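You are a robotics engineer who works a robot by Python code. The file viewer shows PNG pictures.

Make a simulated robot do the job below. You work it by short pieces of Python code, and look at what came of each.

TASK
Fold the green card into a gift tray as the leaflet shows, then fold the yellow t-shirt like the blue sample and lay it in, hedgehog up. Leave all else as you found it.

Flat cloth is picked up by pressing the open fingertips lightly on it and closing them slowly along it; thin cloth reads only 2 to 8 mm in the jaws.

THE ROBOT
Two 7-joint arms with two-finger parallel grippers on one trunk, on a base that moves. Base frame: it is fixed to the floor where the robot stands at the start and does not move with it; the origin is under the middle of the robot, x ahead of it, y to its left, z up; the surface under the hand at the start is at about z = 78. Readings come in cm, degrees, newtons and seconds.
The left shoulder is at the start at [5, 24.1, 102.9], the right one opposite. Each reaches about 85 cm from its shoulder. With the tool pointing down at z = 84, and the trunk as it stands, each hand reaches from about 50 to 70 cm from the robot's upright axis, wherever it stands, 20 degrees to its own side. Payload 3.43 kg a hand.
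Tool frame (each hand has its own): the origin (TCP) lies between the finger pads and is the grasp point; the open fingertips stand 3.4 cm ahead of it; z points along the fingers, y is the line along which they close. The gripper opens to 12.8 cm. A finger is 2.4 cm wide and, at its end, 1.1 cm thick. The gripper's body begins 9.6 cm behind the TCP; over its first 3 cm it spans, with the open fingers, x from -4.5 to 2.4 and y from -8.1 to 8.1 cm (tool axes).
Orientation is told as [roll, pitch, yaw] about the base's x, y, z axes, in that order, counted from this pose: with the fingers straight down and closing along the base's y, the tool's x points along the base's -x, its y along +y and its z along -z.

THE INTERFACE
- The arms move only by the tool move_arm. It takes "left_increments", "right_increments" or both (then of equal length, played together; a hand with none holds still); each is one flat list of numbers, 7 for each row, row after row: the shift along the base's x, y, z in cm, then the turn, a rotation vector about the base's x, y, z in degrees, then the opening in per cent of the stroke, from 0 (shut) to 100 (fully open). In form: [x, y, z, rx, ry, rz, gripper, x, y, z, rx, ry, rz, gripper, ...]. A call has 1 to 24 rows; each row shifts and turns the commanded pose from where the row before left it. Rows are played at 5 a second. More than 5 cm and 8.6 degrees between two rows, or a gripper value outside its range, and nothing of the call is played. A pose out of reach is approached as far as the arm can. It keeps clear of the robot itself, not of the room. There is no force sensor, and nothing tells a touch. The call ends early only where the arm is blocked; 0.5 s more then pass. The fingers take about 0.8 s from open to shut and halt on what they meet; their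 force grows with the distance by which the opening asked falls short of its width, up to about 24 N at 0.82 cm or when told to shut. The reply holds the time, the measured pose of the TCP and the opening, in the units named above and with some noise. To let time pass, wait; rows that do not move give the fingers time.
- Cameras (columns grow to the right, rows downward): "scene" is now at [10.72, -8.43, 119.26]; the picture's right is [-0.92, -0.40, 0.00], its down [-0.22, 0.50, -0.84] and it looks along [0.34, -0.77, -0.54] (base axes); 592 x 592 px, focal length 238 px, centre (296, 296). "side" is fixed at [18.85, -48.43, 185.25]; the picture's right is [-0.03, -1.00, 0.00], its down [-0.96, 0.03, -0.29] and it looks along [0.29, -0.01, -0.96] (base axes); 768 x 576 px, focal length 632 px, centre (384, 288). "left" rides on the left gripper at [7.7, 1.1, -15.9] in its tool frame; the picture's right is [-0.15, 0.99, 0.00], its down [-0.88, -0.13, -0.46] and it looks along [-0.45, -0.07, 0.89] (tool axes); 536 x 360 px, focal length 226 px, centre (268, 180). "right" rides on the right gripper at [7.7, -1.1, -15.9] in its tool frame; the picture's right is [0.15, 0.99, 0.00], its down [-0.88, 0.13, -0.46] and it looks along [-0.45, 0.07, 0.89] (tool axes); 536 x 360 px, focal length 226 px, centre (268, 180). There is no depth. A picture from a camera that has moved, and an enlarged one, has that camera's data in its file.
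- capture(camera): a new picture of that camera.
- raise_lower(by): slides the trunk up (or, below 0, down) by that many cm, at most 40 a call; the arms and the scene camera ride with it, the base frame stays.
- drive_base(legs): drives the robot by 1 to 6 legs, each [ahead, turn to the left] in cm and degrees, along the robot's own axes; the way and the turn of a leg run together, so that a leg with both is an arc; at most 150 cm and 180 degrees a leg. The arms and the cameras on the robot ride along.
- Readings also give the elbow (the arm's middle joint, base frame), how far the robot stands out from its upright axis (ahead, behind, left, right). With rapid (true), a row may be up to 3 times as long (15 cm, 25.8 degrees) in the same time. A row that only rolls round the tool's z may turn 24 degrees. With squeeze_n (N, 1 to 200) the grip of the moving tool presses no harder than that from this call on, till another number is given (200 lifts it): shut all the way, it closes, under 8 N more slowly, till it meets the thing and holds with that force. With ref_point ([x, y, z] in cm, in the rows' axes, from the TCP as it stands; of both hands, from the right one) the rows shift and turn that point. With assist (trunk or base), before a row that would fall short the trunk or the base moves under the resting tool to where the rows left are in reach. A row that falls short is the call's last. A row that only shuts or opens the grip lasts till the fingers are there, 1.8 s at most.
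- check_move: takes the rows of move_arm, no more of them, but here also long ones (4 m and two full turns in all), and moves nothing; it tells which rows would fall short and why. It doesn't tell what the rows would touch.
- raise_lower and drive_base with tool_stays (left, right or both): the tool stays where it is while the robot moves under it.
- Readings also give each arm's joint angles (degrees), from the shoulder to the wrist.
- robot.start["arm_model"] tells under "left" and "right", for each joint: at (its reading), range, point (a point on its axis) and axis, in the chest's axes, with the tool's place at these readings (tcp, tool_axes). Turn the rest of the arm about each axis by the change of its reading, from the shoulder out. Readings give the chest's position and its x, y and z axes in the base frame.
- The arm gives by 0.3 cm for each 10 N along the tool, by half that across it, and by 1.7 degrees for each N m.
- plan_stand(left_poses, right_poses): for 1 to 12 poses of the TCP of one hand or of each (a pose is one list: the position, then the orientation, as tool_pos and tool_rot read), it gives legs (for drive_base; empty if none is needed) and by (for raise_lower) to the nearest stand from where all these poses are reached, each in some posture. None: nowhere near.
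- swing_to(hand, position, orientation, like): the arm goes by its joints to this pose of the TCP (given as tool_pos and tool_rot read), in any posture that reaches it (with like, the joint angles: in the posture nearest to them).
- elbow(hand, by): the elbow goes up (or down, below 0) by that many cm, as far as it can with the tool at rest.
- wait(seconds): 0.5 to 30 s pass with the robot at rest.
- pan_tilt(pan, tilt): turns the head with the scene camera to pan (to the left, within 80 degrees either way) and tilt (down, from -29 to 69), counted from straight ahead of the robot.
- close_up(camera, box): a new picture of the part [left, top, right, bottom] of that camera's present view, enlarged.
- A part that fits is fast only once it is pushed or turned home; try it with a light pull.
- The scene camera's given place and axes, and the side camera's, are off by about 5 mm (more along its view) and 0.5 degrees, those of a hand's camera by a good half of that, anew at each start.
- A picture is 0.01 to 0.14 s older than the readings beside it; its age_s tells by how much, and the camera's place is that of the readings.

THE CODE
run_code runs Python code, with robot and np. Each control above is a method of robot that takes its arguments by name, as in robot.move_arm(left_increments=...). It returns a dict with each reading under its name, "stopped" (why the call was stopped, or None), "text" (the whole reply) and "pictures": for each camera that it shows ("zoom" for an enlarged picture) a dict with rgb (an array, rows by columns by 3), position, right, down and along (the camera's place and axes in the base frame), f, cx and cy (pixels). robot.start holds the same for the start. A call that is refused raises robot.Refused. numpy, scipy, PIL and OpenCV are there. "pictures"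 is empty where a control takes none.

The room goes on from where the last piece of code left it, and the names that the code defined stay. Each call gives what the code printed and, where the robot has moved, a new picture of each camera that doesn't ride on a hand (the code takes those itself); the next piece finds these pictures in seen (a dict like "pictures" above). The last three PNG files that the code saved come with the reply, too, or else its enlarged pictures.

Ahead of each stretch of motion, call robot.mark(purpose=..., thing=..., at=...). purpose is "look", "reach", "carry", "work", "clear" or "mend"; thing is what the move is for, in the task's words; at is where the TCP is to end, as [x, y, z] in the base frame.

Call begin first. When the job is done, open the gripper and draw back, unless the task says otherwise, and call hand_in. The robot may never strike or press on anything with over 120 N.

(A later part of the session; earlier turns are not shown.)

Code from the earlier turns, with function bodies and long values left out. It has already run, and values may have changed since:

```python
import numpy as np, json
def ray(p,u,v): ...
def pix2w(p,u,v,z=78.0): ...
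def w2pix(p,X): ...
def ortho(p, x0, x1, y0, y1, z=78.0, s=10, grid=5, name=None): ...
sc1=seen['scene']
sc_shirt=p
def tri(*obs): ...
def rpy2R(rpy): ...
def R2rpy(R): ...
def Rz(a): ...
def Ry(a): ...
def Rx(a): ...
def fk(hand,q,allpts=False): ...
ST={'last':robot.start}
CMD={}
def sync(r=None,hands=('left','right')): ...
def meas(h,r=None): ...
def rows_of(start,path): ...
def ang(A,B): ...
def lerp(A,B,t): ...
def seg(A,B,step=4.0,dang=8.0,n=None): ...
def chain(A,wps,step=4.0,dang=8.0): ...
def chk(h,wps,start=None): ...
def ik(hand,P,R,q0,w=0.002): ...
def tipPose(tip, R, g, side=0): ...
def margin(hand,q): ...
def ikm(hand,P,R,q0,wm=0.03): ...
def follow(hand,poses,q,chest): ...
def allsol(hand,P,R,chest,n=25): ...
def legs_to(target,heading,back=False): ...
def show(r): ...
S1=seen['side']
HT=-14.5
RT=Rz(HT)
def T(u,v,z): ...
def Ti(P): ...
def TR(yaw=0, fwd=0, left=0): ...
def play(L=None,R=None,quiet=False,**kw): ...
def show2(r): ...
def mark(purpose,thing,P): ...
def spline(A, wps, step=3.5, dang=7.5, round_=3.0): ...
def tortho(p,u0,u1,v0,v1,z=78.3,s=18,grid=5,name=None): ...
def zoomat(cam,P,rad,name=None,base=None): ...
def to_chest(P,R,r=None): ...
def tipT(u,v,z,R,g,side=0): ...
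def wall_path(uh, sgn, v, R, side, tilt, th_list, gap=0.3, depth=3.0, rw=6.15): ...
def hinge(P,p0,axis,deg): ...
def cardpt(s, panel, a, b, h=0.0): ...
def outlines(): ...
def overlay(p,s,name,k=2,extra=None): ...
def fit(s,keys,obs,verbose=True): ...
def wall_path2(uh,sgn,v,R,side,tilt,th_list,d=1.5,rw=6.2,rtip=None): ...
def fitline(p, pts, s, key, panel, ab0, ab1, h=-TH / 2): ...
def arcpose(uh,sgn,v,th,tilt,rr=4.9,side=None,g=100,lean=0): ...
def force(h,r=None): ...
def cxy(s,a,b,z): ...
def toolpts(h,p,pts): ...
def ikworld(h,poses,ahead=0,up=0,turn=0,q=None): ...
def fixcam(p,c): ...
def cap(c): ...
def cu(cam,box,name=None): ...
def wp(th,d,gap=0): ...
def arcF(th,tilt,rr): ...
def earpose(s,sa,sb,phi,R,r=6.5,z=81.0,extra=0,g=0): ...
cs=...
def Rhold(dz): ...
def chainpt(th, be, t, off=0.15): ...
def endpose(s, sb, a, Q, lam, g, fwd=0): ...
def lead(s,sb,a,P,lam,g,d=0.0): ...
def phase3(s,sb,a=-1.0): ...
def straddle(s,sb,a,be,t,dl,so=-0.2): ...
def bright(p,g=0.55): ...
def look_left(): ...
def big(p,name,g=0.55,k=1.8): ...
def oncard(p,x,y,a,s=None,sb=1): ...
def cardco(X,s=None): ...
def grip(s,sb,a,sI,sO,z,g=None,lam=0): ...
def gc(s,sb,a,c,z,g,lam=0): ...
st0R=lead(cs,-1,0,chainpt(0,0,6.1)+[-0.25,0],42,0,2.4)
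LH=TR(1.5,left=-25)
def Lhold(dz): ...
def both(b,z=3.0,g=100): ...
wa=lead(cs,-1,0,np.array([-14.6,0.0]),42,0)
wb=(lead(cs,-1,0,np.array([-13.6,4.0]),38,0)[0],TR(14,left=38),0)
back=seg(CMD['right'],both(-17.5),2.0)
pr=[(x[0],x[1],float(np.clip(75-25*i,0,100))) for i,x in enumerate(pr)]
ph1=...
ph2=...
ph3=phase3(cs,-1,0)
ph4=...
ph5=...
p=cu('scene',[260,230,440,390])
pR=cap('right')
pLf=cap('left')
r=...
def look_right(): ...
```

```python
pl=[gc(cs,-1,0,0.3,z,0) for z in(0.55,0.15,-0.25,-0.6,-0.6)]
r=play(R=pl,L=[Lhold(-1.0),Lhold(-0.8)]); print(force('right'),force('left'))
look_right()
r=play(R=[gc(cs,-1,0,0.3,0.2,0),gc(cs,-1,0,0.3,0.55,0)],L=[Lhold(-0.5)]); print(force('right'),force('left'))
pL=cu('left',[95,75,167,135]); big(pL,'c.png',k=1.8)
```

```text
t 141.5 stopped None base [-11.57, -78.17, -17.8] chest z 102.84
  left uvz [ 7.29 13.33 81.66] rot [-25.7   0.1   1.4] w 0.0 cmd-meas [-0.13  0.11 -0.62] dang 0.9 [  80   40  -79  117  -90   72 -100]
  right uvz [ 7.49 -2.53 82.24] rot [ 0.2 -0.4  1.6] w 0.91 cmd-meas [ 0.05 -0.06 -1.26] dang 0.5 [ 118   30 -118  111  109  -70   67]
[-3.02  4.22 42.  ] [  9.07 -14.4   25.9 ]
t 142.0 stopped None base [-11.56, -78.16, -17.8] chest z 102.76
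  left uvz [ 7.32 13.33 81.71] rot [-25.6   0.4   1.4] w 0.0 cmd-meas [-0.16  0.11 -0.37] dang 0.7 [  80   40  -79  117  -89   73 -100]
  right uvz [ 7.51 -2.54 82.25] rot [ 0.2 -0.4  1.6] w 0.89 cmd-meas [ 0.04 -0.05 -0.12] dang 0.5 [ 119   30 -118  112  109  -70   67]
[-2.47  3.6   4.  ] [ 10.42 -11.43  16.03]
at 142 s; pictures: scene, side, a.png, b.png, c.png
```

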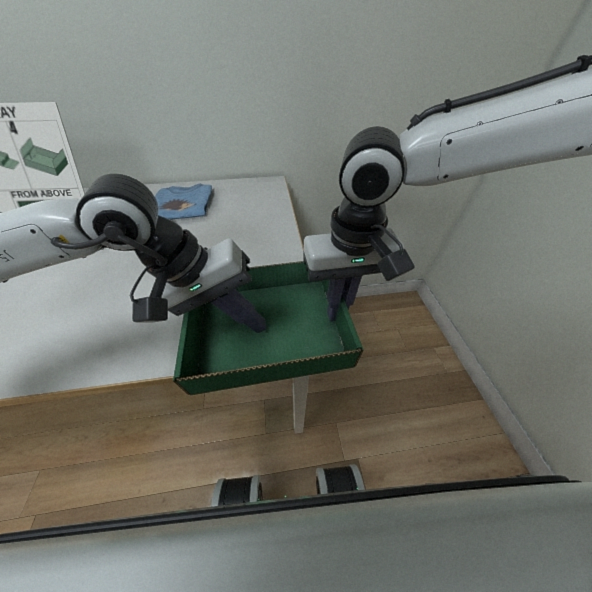

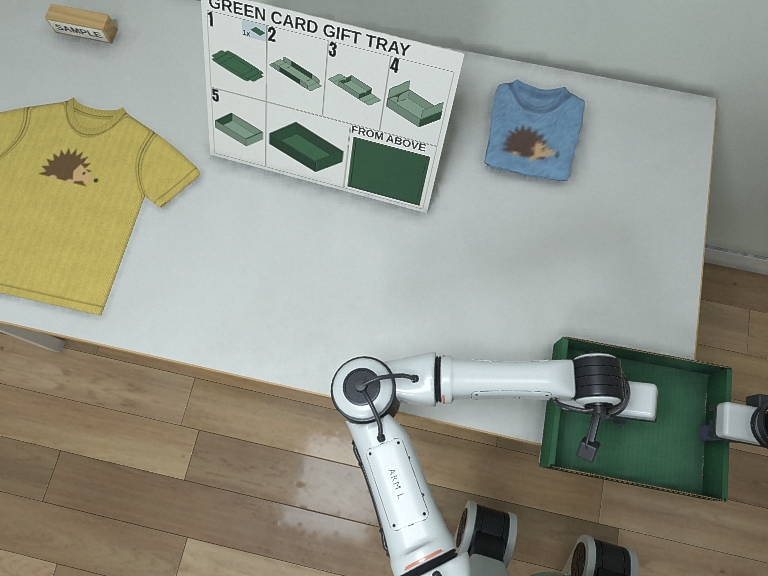

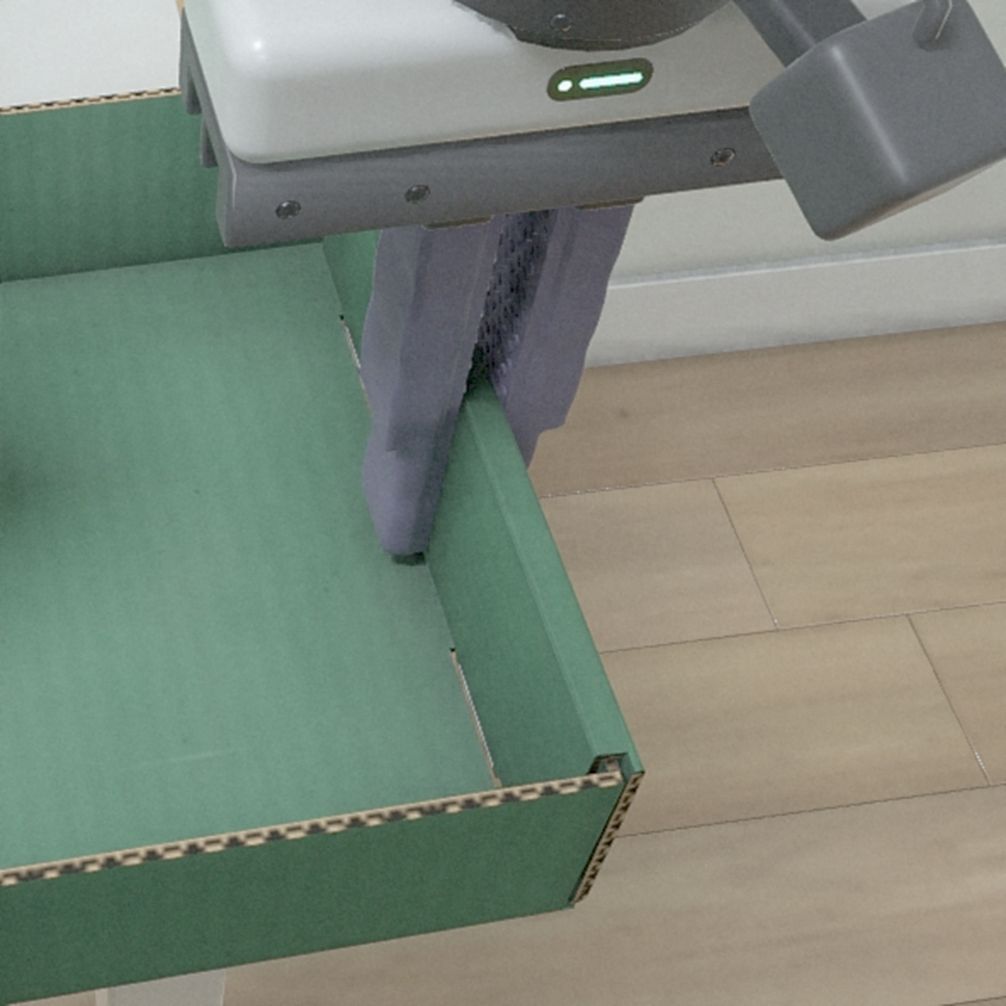

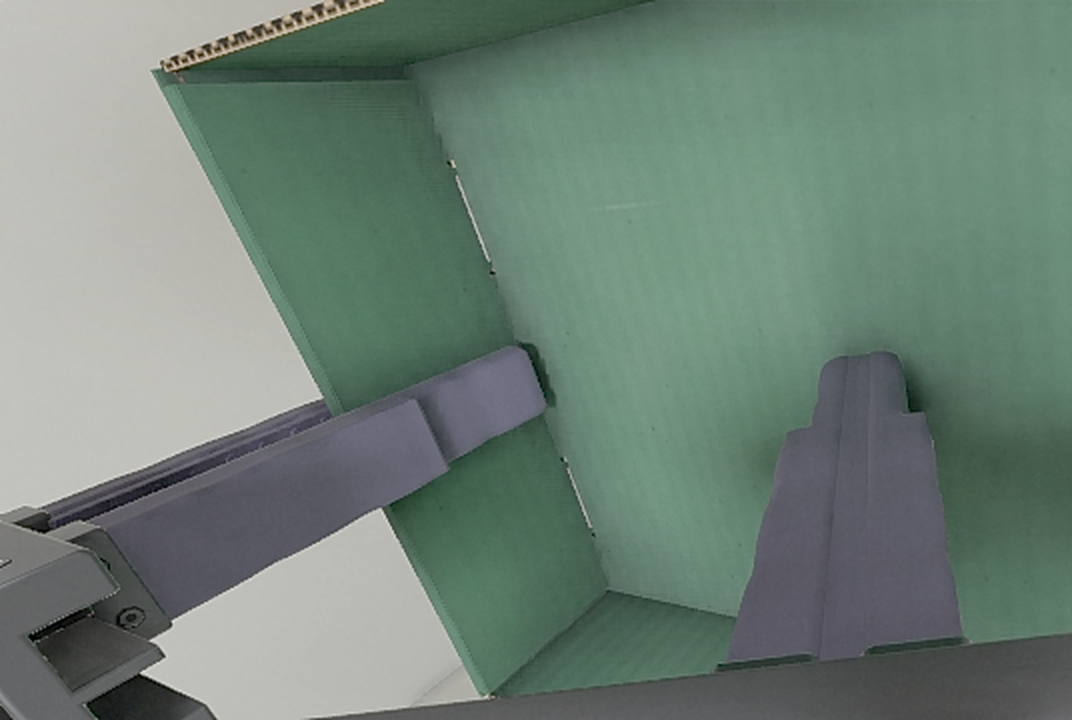

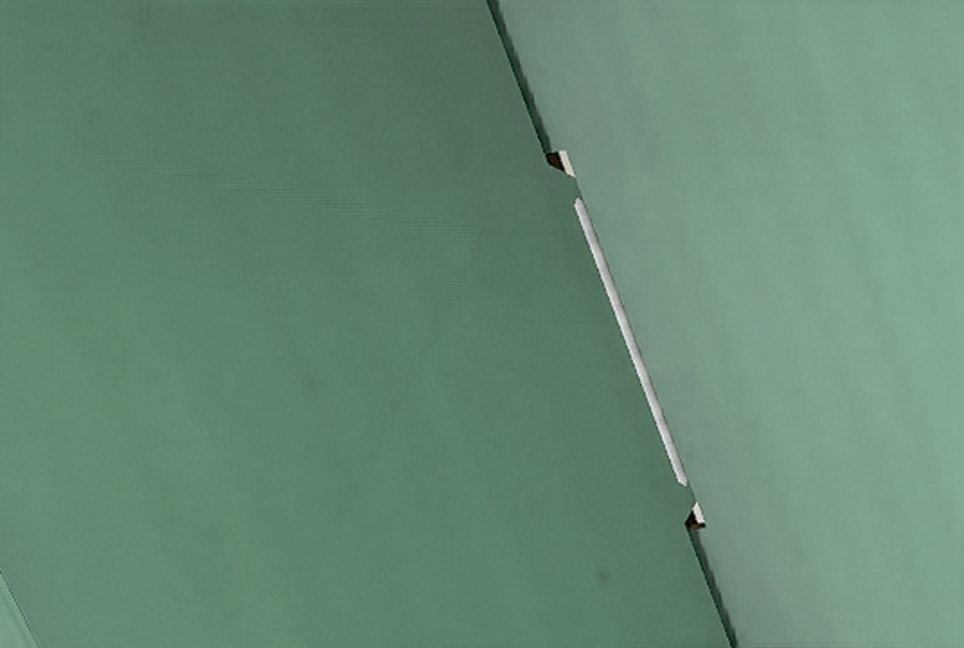

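```python
sdS=cu('side',[0,70,240,330]); I1=tortho(sdS,-2,54,72,132,z=78.3,s=14,grid=5)
I2=tortho(sc_shirt,-2,54,72,142,z=78.3,s=14,grid=5)
I1.save('a.png'); I2.save('b.png')
sdB=cu('side',[465,65,605,195]); tortho(sdB,42,74,14,50,z=79.3,s=24,grid=2,name='c.png')
for n,(x,y) in dict(leafL=(211,154),leafR=(428,211),blockL=(46,27),blockR=(112,43),back=(717,97)).items(): print(n,Ti(pix2w(S1,x,y,78.1)))
print('table left corner',Ti(pix2w(sc1,101,329,78.05)),'far left',Ti(pix2w(sc1,247,233,78.05)))
```

```text
leafL [39.81 92.36 78.1 ]
leafR [37.33 50.01 78.1 ]
blockL [ 59.94 133.34  78.1 ]
blockR [ 59.23 119.04  78.1 ]
back [73.21 -0.08 78.1 ]
table left corner [  0.06 155.36  78.05] far left [ 72.41 154.21  78.05]
at 142 s; pictures: a.png, b.png, c.png
```

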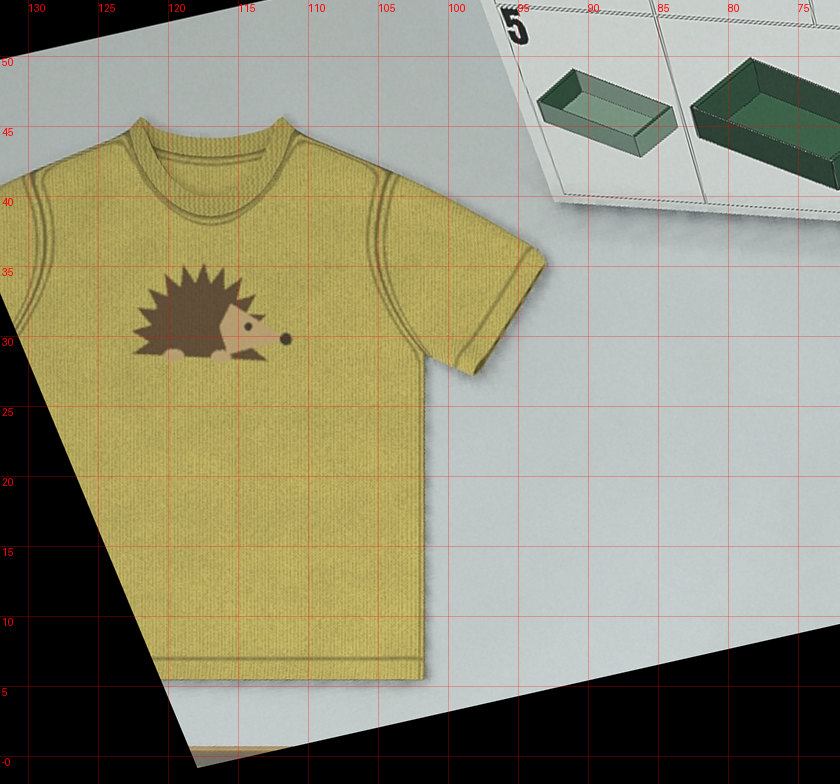

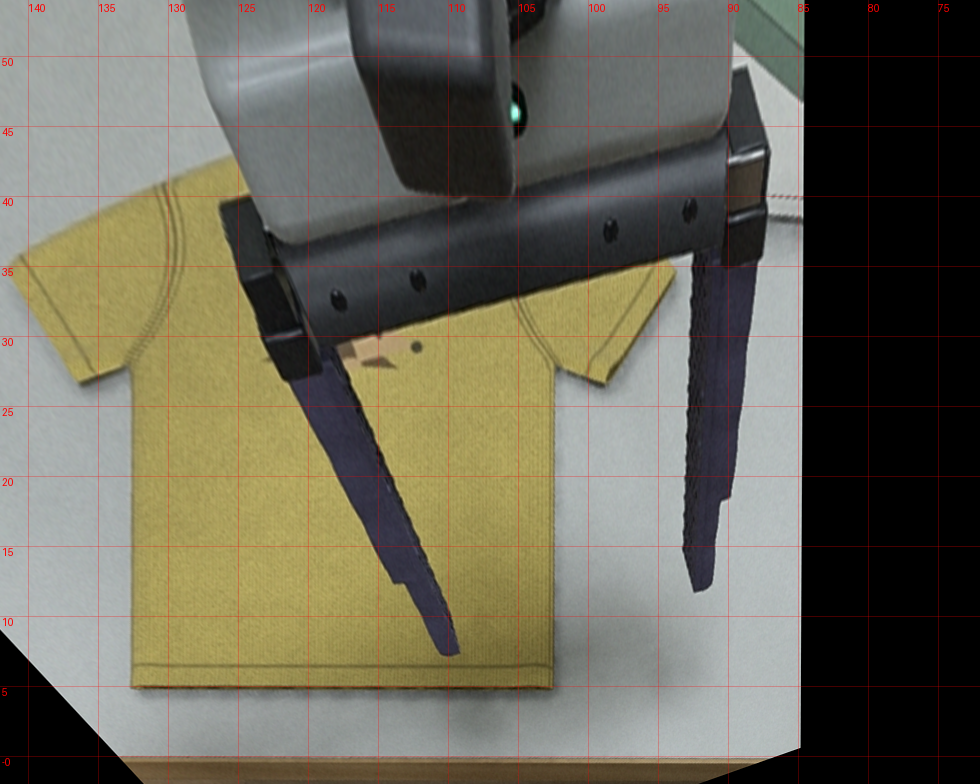

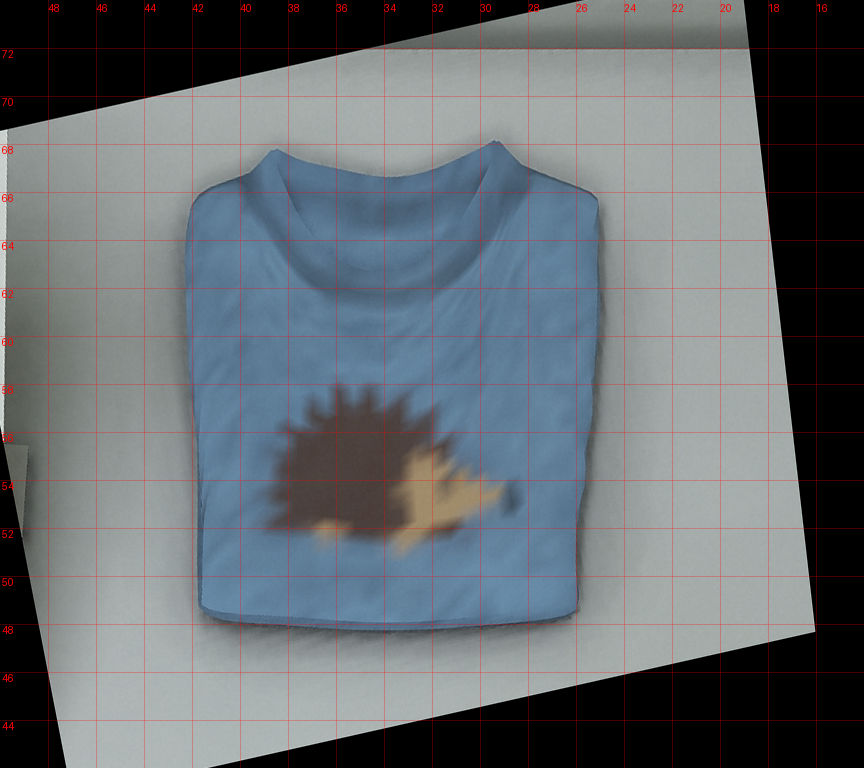

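```python
def segd(a,b,c,d):
    t=np.linspace(0,1,15)[:,None]; P=a+(b-a)*t; Q=c+(d-c)*t
    return np.linalg.norm(P[:,None]-Q[None],axis=2).min()
def evalstand(su,sv,hd,up,seq,qs=None,verbose=True):
    A=RT@Rz(hd); c=T(su,sv,102.9+up)
    q={'left':np.array([85,35,-80,100,-90,90,-100.]),'right':np.array([112,30,-108,100,112,-78,50.])} if qs is None else dict(qs)
    for name,pp in seq:
        pts={};txt=name.ljust(8)
        for h,w in pp.items():
            q[h],e=ikm(h,A.T@(w[0]-c),A.T@w[1],q[h]); P,Rm,J,_=fk(h,q[h],True); pts[h]=[J[1],J[3],J[5],P-Rm[:,2]*9]
            txt+=' %s %s e%.1f m%.0f wr%s'%(h[0],np.round(q[h]).astype(int),e,margin(h,q[h]).min(),np.round(J[5]).astype(int))
        if len(pts)==2: txt+=' gap %.0f'%min(segd(pts['left'][i],pts['left'][i+1],pts['right'][j],pts['right'][j+1]) for i in range(3) for j in range(3))
        print(txt)
    return q
SV=116.7; vA=SV-8.3; vB=SV+8.3; uF=41.3; uN=6.8
def ridge(v,z,lean,fF=15,fN=0,g=0,yF=0,yN=0):
    return {'right':tipT(uF,v,z,TR(yF,fwd=fF,left=lean),g),'left':tipT(uN,v,z,TR(yN,fwd=fN,left=lean),g)}
seq=[('A pinch',ridge(vA,78.2,0)),('A top',ridge(vB,94.5,15)),('A down',ridge(vA-3,79.3,28)),('B pinch',ridge(vB-5,78.2,0)),('B top',ridge(vA-5,94.5,-10)),('B down',ridge(vB-7,79.3,-28))]
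for st in[(-25,93,39,0),(-25,97,35,0),(-25,97,35,8)]:
    print(st); evalstand(*st,seq)
```

```text
(-25, 93, 39, 0)
A pinch  r [ 108   35 -118   75   94  -74   77] e0.0 m29 wr[ 56 -25   1] l [  94    0  -90   96  -86   90 -122] e0.0 m23 wr[34 -8  2] gap 26
A top    r [ 111    9 -106   32  105  -81   63] e0.0 m30 wr[ 62 -18  17] l [ 131    9 -108   88  -62   91 -149] e0.0 m23 wr[40 -1 18] gap 23
A down   r [ 105   64 -111   98   89  -51   77] e0.0 m36 wr[ 46 -37  -1] l [  92  -23  -90   86  -98  113 -112] e1.0 m0 wr[ 25 -19   1] gap 20
B pinch  r [  98   11 -109   40   95  -79   68] e0.0 m34 wr[ 63 -16   1] l [  94   15  -91   97  -86   90 -137] e0.0 m25 wr[42  1  2] gap 24
B top    r [ 126   30 -124   66  106  -94   64] e0.0 m21 wr[ 55 -26  17] l [ 121   -1  -89   86  -53   85 -131] e0.0 m22 wr[34 -8 18] gap 24
B down   r [  92  -11 -122    8   93  -94   50] e3.4 m6 wr[64 -9  0] l [  76   23  -71   90  -78   91 -152] e0.0 m20 wr[48  9  0] gap 21
(-25, 97, 35, 0)
A pinch  r [ 108   35 -118   77   94  -73   75] e0.0 m29 wr[ 55 -25   1] l [  94   -2  -90   98  -86   90 -115] e0.0 m21 wr[33 -9  2] gap 25
A top    r [ 112   12 -105   40  105  -80   64] e0.0 m35 wr[ 61 -17  17] l [ 134    9 -109   92  -58   90 -142] e0.0 m25 wr[38 -1 18] gap 24
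A down   r [ 105   64 -111   97   91  -51   72] e0.0 m36 wr[ 46 -37  -1] l [  93  -23  -90   87  -95  111 -107] e2.1 m0 wr[ 24 -19   1] gap 20
B pinch  r [  99   13 -109   47   94  -78   69] e0.0 m36 wr[ 62 -15   1] l [  94   15  -90  102  -86   90 -129] e0.0 m25 wr[39  1  2] gap 25
B top    r [ 127   30 -123   68  106  -93   62] e0.0 m22 wr[ 55 -25  17] l [ 123   -2  -89   88  -52   83 -125] e0.0 m21 wr[32 -9 18] gap 24
B down   r [  92  -12 -121    8   92  -95   48] e2.5 m6 wr[64 -8  0] l [  88   28  -87   98  -68   77 -147] e0.0 m25 wr[45  9  0] gap 20
(-25, 97, 35, 8)
A pinch  r [  97   35 -115   76   86  -68   78] e0.0 m32 wr[ 55 -25  -7] l [  80   -2  -92   97 -100   90 -116] e0.0 m21 wr[33 -9 -6] gap 26
A top    r [ 104   17 -102   50   97  -73   71] e0.0 m40 wr[ 61 -17   9] l [ 119   11 -104   99  -73   90 -132] e0.0 m25 wr[38 -1 10] gap 25
A down   r [  92   63 -109   95   84  -42   74] e0.0 m38 wr[ 46 -37  -9] l [  74  -23  -93   85 -115  115 -110] e1.9 m0 wr[ 24 -19  -7] gap 20
B pinch  r [  89   13 -105   45   86  -73   70] e0.0 m36 wr[ 62 -15  -7] l [  80   15  -89  101 -100   90 -129] e0.0 m25 wr[39  1 -6] gap 25
B top    r [ 116   35 -116   75   95  -90   69] e0.0 m25 wr[ 55 -25   9] l [ 109   -2  -89   95  -66   80 -119] e0.0 m21 wr[32 -9 10] gap 25
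B down   r [  84  -12 -120    8   89  -88   52] e2.9 m6 wr[63 -8 -8] l [  66   26  -73   96  -87   83 -149] e0.0 m23 wr[45  9 -8] gap 21
at 142 s; pictures: none, as the robot has not moved
```

```python
a0=CMD['left']; b0=CMD['right']
Lpark=(T(6,38,99),TR(-5,left=-8),40)
pl=spline(a0,[(a0[0]+RT@[0,3,12],LH,0),Lpark],step=3.0,round_=4)
Rup=(b0[0]+RT@[0,0,8],b0[1],0)
pr=[b0]*4+seg(b0,Rup,1.6)
print(chk('left',pl[::2]+[pl[-1]]))
mark('carry','green card tray',T(30.3,74,82.2))
r=play(L=pl,R=pr)
pL=cap('left'); big(pL,'b.png',0.8,2)
```

```text
every row is in reach
t 144.9 stopped None base [-11.56, -78.16, -17.8] chest z 102.82
  left uvz [ 6.06 38.01 98.98] rot [-8.  -0.7 -4.9] w 5.09 cmd-meas [-0.06 -0.01  0.02] dang 0.1 [ 104   65  -69  111  -65  112 -127]
  right uvz [ 7.53 -2.69 90.11] rot [-0.1  0.2  1.6] w 0.89 cmd-meas [0.01 0.09 0.02] dang 0.2 [ 126   31 -112  108  118  -80   63]
at 145 s; pictures: scene, side, b.png
```

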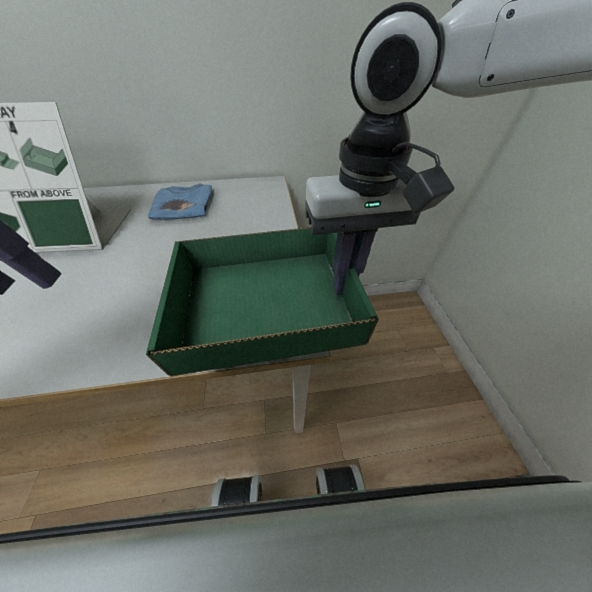

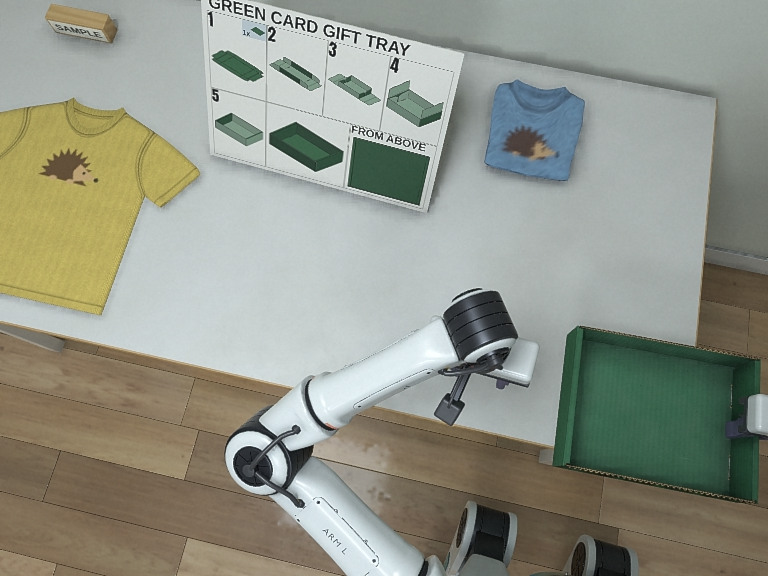

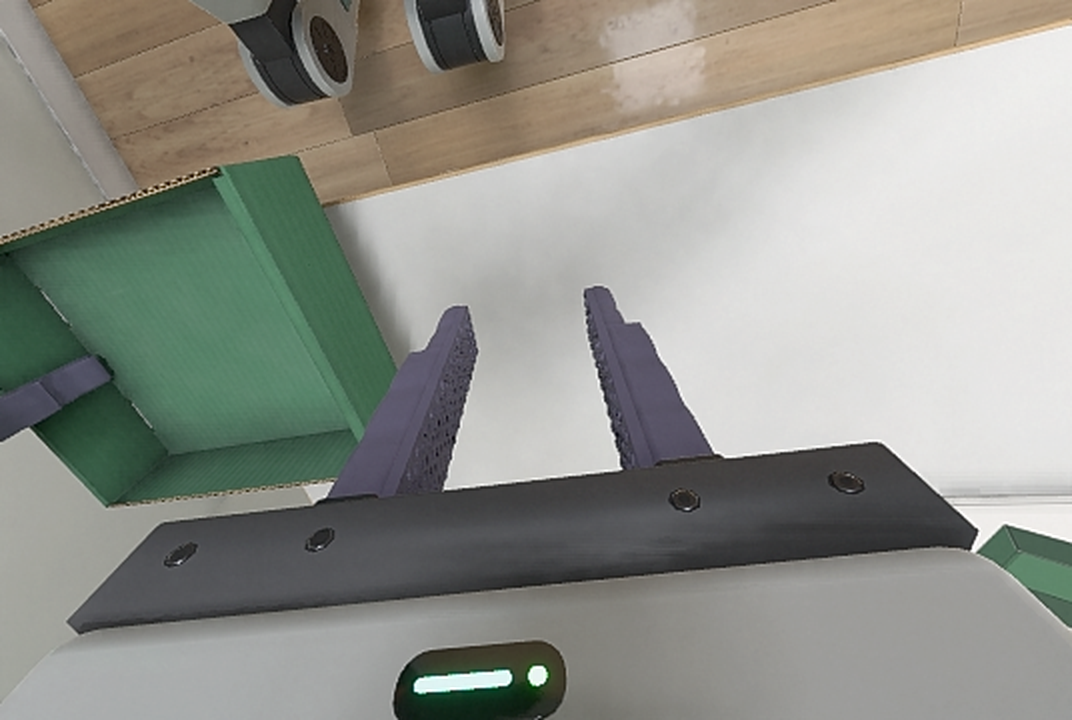

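```python
hd=35; goal=T(-25,97,0); pre=goal-8*(Rz(HT+hd)@np.array([1.,0,0]))
lg=legs_to(pre,HT+hd); print(lg)
r=robot.drive_base(legs=lg); sync(r); show2(r); print(Ti(r['robot x, y, heading'][:2]+[0]),r['robot x, y, heading'][2]-HT, r['stands out'])
```

```text
[[0, 92.79657211658548], [81.196109951743, 0], [0, -54.49657211658548]]
t 155.7 stopped None base [8.65, 0.63, 19.9] chest z 102.83
  left uvz [-18.35 137.26  98.96] rot [-7.9 -0.7 33. ] w 5.09 cmd-meas [0. 0. 0.] dang 0.0 [ 104   65  -69  111  -65  112 -127]
  right uvz [  7.72 106.06  90.11] rot [-0.2  0.1 38.9] w 0.89 cmd-meas [0. 0. 0.] dang 0.0 [ 126   31 -112  108  118  -80   64]
[-32.43  92.56   0.  ] 34.4 [45.0, 28.0, 58.0, 45.0]
at 156 s; pictures: scene, side
```

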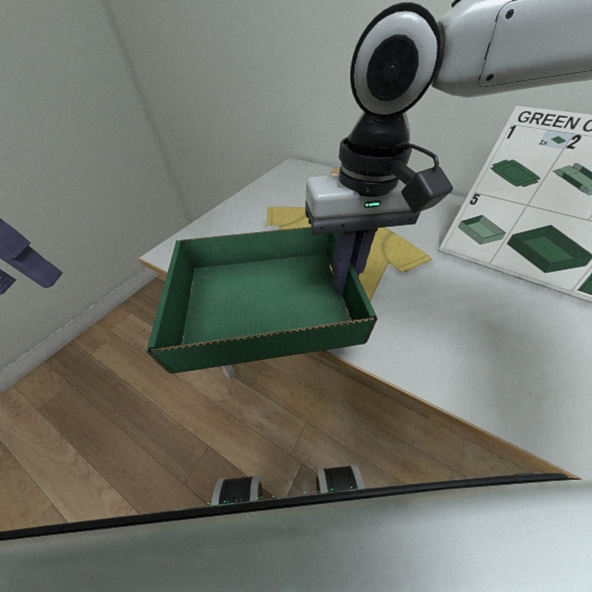

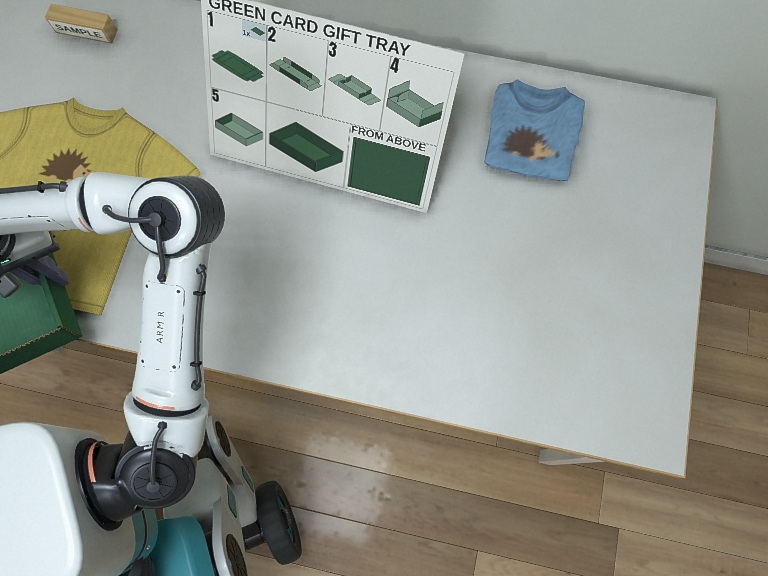

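```python
r=robot.drive_base(legs=[[9,0]]); sync(r); show2(r); print(Ti(r['robot x, y, heading'][:2]+[0]),r['robot x, y, heading'][2]-HT)
b0=CMD['right']; TU,TV=17.0,74.0
Rset=(T(TU+13.1,TV,82.2),TR(90),0)
pr=spline(b0,[(T(TU+13.1,TV,89),TR(90),0),(Rset[0]+[0,0,0.8],TR(90),0)],step=3.0,dang=6,round_=3)+[(Rset[0]+[0,0,0.25],TR(90),0),Rset]
print(chk('right',pr[::2]+[pr[-1]]))
r=play(R=pr); print(force('right'))
```

```text
t 157.0 stopped None base [17.14, 3.75, 20.1] chest z 102.83
  left uvz [-10.82 142.4   98.96] rot [-7.9 -0.7 33. ] w 5.09 cmd-meas [0. 0. 0.] dang 0.0 [ 104   65  -69  111  -65  112 -127]
  right uvz [ 15.24 111.22  90.1 ] rot [-0.2  0.1 39. ] w 0.89 cmd-meas [0. 0. 0.] dang 0.0 [ 126   31 -112  108  118  -80   64]
[-24.99  97.71   0.  ] 34.6
every row is in reach
t 161.3 stopped None base [17.19, 3.77, 20.1] chest z 102.78
  left uvz [-10.8  142.42  98.98] rot [-7.9 -0.7 33. ] w 5.09 cmd-meas [-0.01 -0.02 -0.02] dang 0.0 [ 104   65  -69  111  -65  112 -127]
  right uvz [30.04 73.97 82.26] rot [ 0.1 -0.3 89.9] w 0.89 cmd-meas [ 0.06  0.03 -0.06] dang 0.3 [ 129  101 -118  111   88 -102  -44]
[-4.21 -2.21  2.  ]
at 161 s; pictures: scene, side
```

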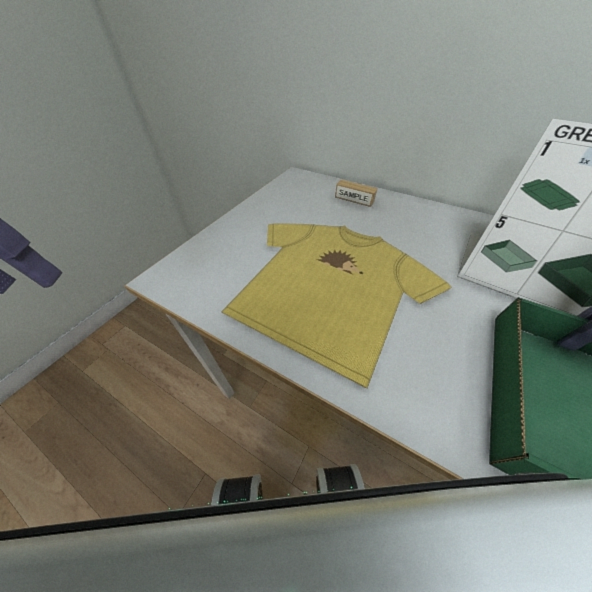

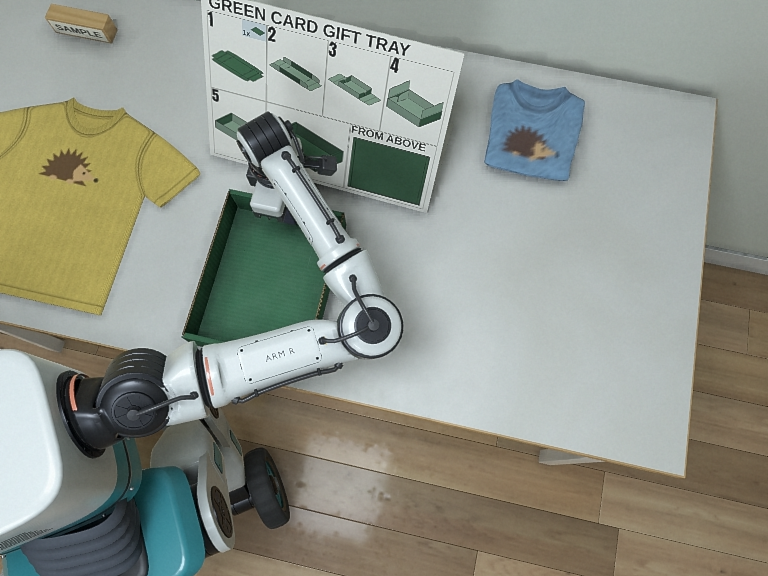

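```python
b0=CMD['right']
pr=[(b0[0],b0[1],10),(b0[0]+[0,0,0.2],b0[1],22),(b0[0]+[0,0,1.0],b0[1],24),(b0[0]+[0,0,3.5],b0[1],24),(b0[0]+[0,0,6.5],b0[1],24),(b0[0]+RT@[-0.5,1,9.0],b0[1],30)]
mark('clear','green card tray',pr[-1][0])
r=play(R=pr)
shS=cu('scene',[210,180,470,410]); tortho(shS,-2,52,88,146,z=78.2,s=17,grid=5,name='a.png')
p=cu('right',[230,90,536,300]); big(p,'b.png',0.65,2)
p=cu('scene',[330,350,400,400]); big(p,'c.png',1.0,1.5)
```

```text
t 163.2 stopped None base [17.18, 3.77, 20.1] chest z 102.78
  left uvz [-10.79 142.42  98.98] rot [-7.9 -0.7 33. ] w 5.09 cmd-meas [-0.02 -0.03 -0.02] dang 0.0 [ 104   65  -69  111  -65  112 -127]
  right uvz [29.45 74.98 91.25] rot [ 0.2  0.  89.8] w 3.89 cmd-meas [ 0.15  0.02 -0.05] dang 0.3 [ 132   94 -107  108   96 -115  -39]
at 163 s; pictures: scene, side, a.png, b.png, c.png
```

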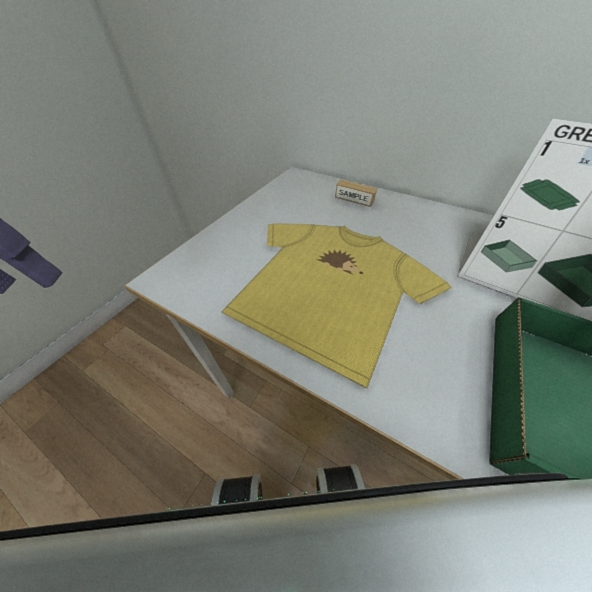

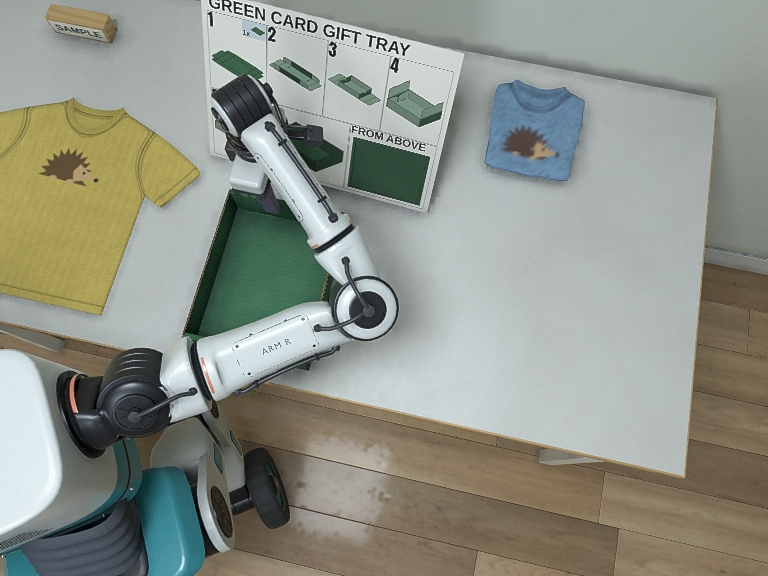

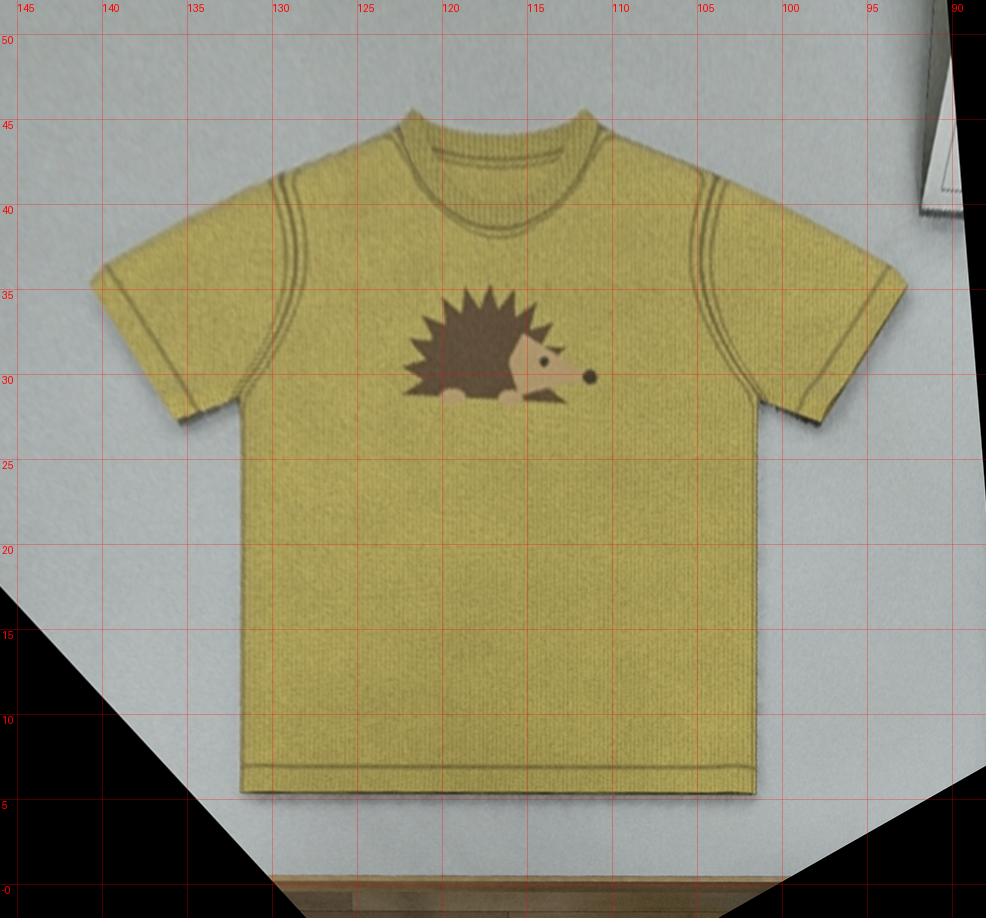

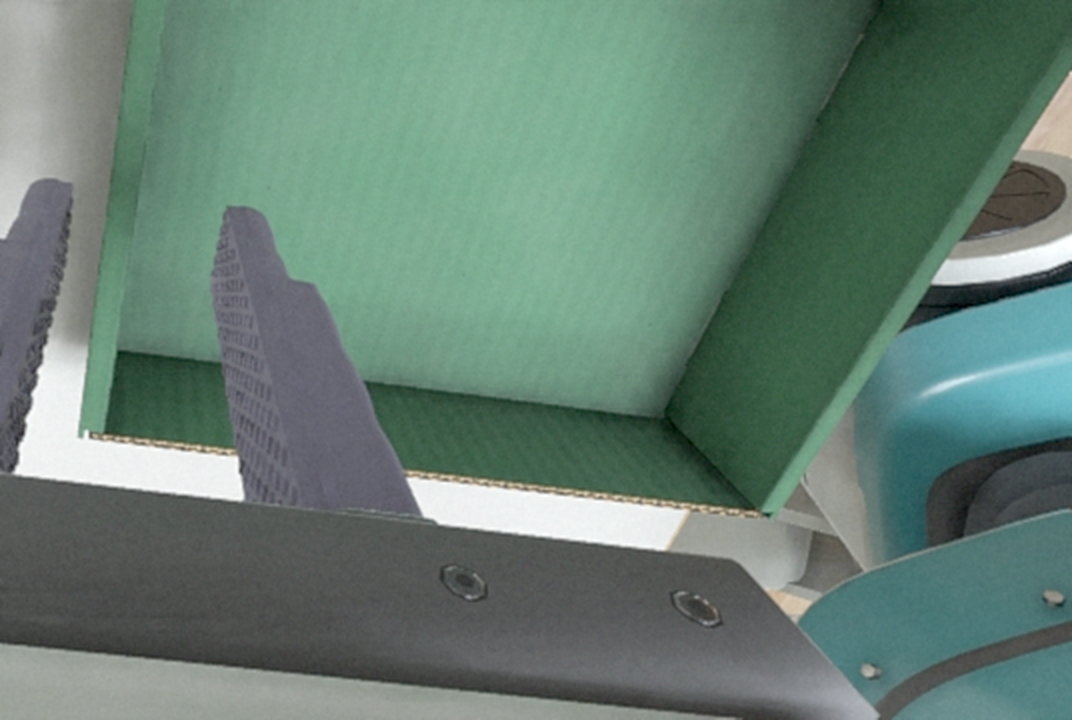

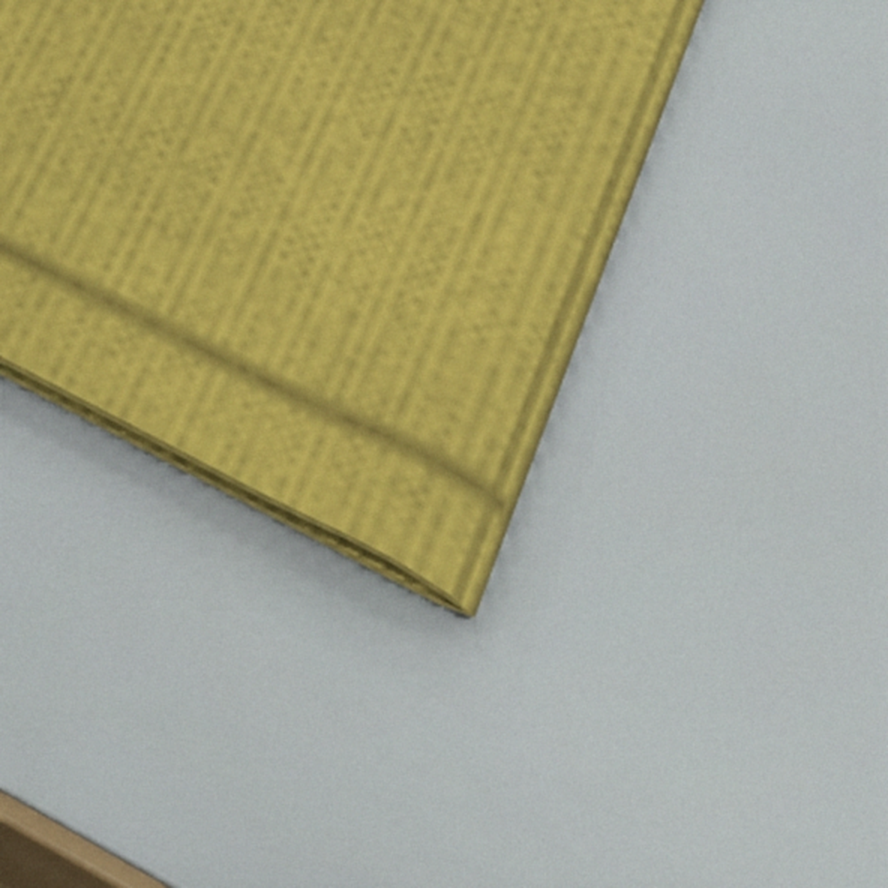

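```python
SV=116.7; vA=SV-8.5; vB=SV+8.5; uF=41.4; uN=6.9; G0=5.2/12.8*100
def tp(u,v,z,yaw=0,fwd=0,left=0,g=0):
    # z: height of the finger's lowest edge for a lean about the closing axis
    return tipT(u,v,z+1.2*abs(np.sin(np.radians(fwd))),TR(yaw,fwd=fwd,left=left),g)
fF=14
RA=lambda z,g=G0: tp(uF,vA,z,fwd=fF,g=g); LA=lambda z,g=G0: tp(uN,vA,z,g=g)
pr=spline(CMD['right'],[tp(31,94,88,yaw=35,fwd=8,g=G0),RA(84),RA(79.6)],step=3.3,dang=8,round_=4)
pl=spline(CMD['left'],[LA(87),LA(79.6)],step=2.8,round_=5)
print(len(pr),len(pl))
dn=[78.9,78.45,78.15,78.15]
n=max(len(pr),len(pl)); pr+=[pr[-1]]*(n-len(pr)); pl+=[pl[-1]]*(n-len(pl))
pr+=[RA(z) for z in dn]; pl+=[LA(z) for z in dn]
def chk2(L,R,k=2):
    n=max(len(L),len(R)); L=L+[L[-1]]*(n-len(L)); R=R+[R[-1]]*(n-len(R)); idx=sorted(set(list(range(k-1,n,k))+[n-1]))
    return robot.check_move(left_increments=rows_of(CMD['left'],[L[i] for i in idx]),right_increments=rows_of(CMD['right'],[R[i] for i in idx]))['text']
print(chk2(pl,pr))
def side_path(v0,sgn,W,leanT,leanD,g=0,drag=4.0):
    # ridge from v0 over to the other fold line (direction sgn), then back down
    up=[(0,0.8),(0.3,2.2),(1.2,4.3),(2.8,6.8),(4.8,9.3),(7.2,11.7),(10,13.8),(13,15.4),(W-1,16.3),(W,16.4)]
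    return up
test=[(vA+17,94.5,10),(vA+8,84.5,24),(vA+1,79.5,24),(vA-2,79.3,24)]
print(chk2([pl[-1]]+[tp(uN,v,z,fwd=-8,left=l) for v,z,l in test],[pr[-1]]+[tp(uF,v,z,fwd=fF,left=l) for v,z,l in test],1))
```

```text
14 17
every row is in reach
left hand would fall short: row 4, 5 (row 4: the arm would meet the robot's body; short by 4.3 cm and 0.0 degrees; no clear posture reaches the last pose from here; it does with the tool turned by [-29.0, 6.0, 4.0] degrees about the base axes; with assist the robot looks for a place from which the rows are in reach)
at 163 s; pictures: scene, side
```

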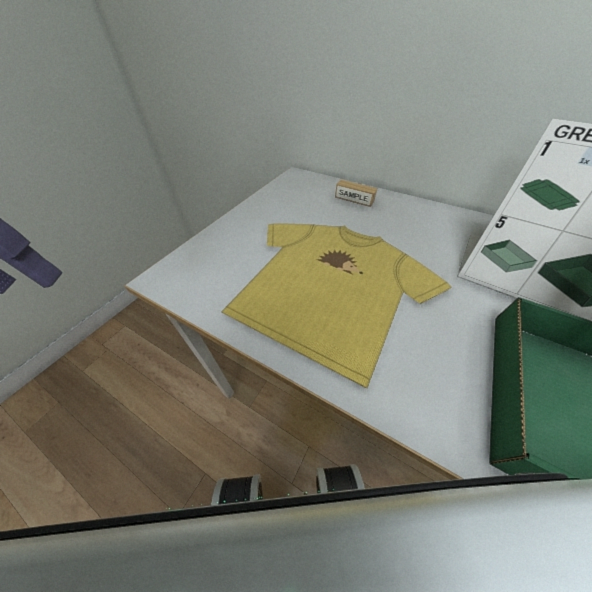

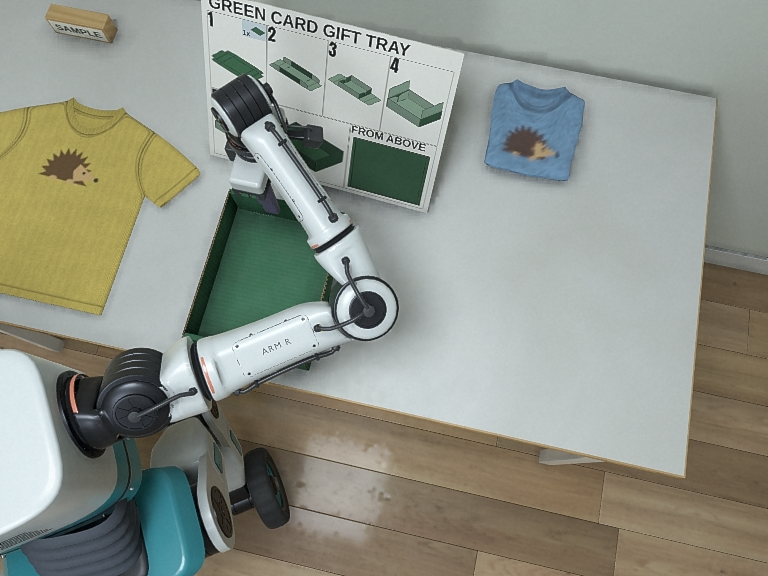

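```python
YL=180
LA=lambda z,g=G0: tp(uN,vA,z,yaw=YL,g=g)
pl=spline(CMD['left'],[tp(2,120,91,yaw=120,g=G0),LA(85),LA(79.6)],step=3.0,dang=8.3,round_=4)
pr=spline(CMD['right'],[tp(31,94,88,yaw=35,fwd=8,g=G0),RA(84),RA(79.6)],step=2.5,dang=6,round_=4)
print(len(pl),len(pr))
n=max(len(pr),len(pl)); pr+=[pr[-1]]*(n-len(pr)); pl+=[pl[-1]]*(n-len(pl))
pr+=[RA(z) for z in dn]; pl+=[LA(z) for z in dn]
for ld,fw in((24,-8),(18,-12),(15,-15)):
    test=[(vA+17,94.5,10),(vA+8,84.5,ld),(vA+1,79.5,ld),(vA-2,79.3,ld)]
    print(ld,fw,chk2(pl[3::4]+[pl[-1]]+[tp(uN,v,z,yaw=YL,fwd=fw,left=l) for v,z,l in test],pr[3::4]+[pr[-1]]+[tp(uF,v,z,fwd=fF,left=l) for v,z,l in test],1))
```

```text
20 18
24 -8 left hand would fall short: row 10, 11 (row 10: the arm would meet the robot's body; short by 4.3 cm and 0.0 degrees; no clear posture reaches the last pose from here; it does with the tool turned by [-13.0, -7.0, -3.0] degrees about the base axes; with assist the robot looks for a place from which the rows are in reach)
18 -12 left hand would fall short: row 10, 11 (row 10: the arm would meet the robot's body; short by 3.2 cm and 0.0 degrees; no clear posture reaches the last pose from here; it does with the tool turned by [-13.0, -8.0, -1.0] degrees about the base axes; with assist the robot looks for a place from which the rows are in reach)
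15 -15 left hand would fall short: row 10, 11 (row 10: the arm would meet the robot's body; short by 2.0 cm and 0.0 degrees; no clear posture reaches the last pose from here; it does with the tool turned by [-13.0, -8.0, 0.0] degrees about the base axes; with assist the robot looks for a place from which the rows are in reach)
at 163 s; pictures: scene, side
```

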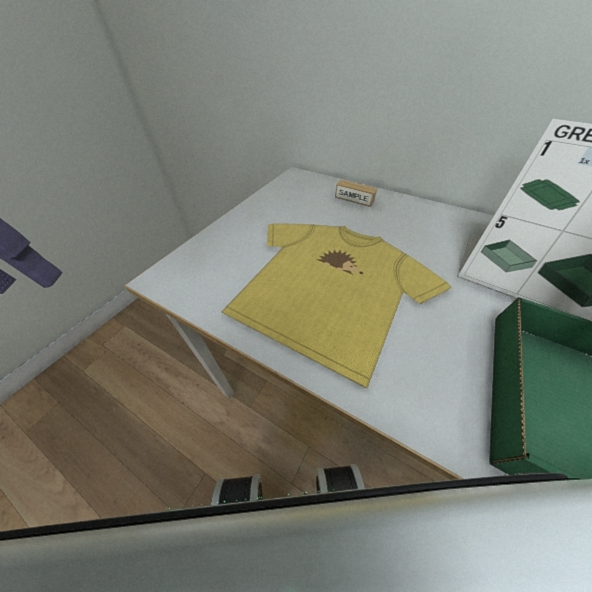

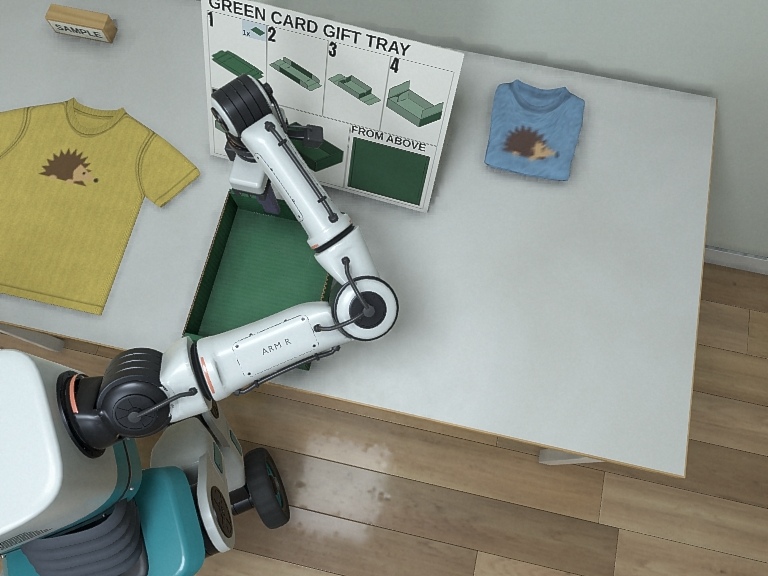

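```python
p=cap('side'); big(p,'side.png')
p2=cap('scene'); big(p2,'scene.png')
```

```text
at 163 s; pictures: side.png, scene.png
```

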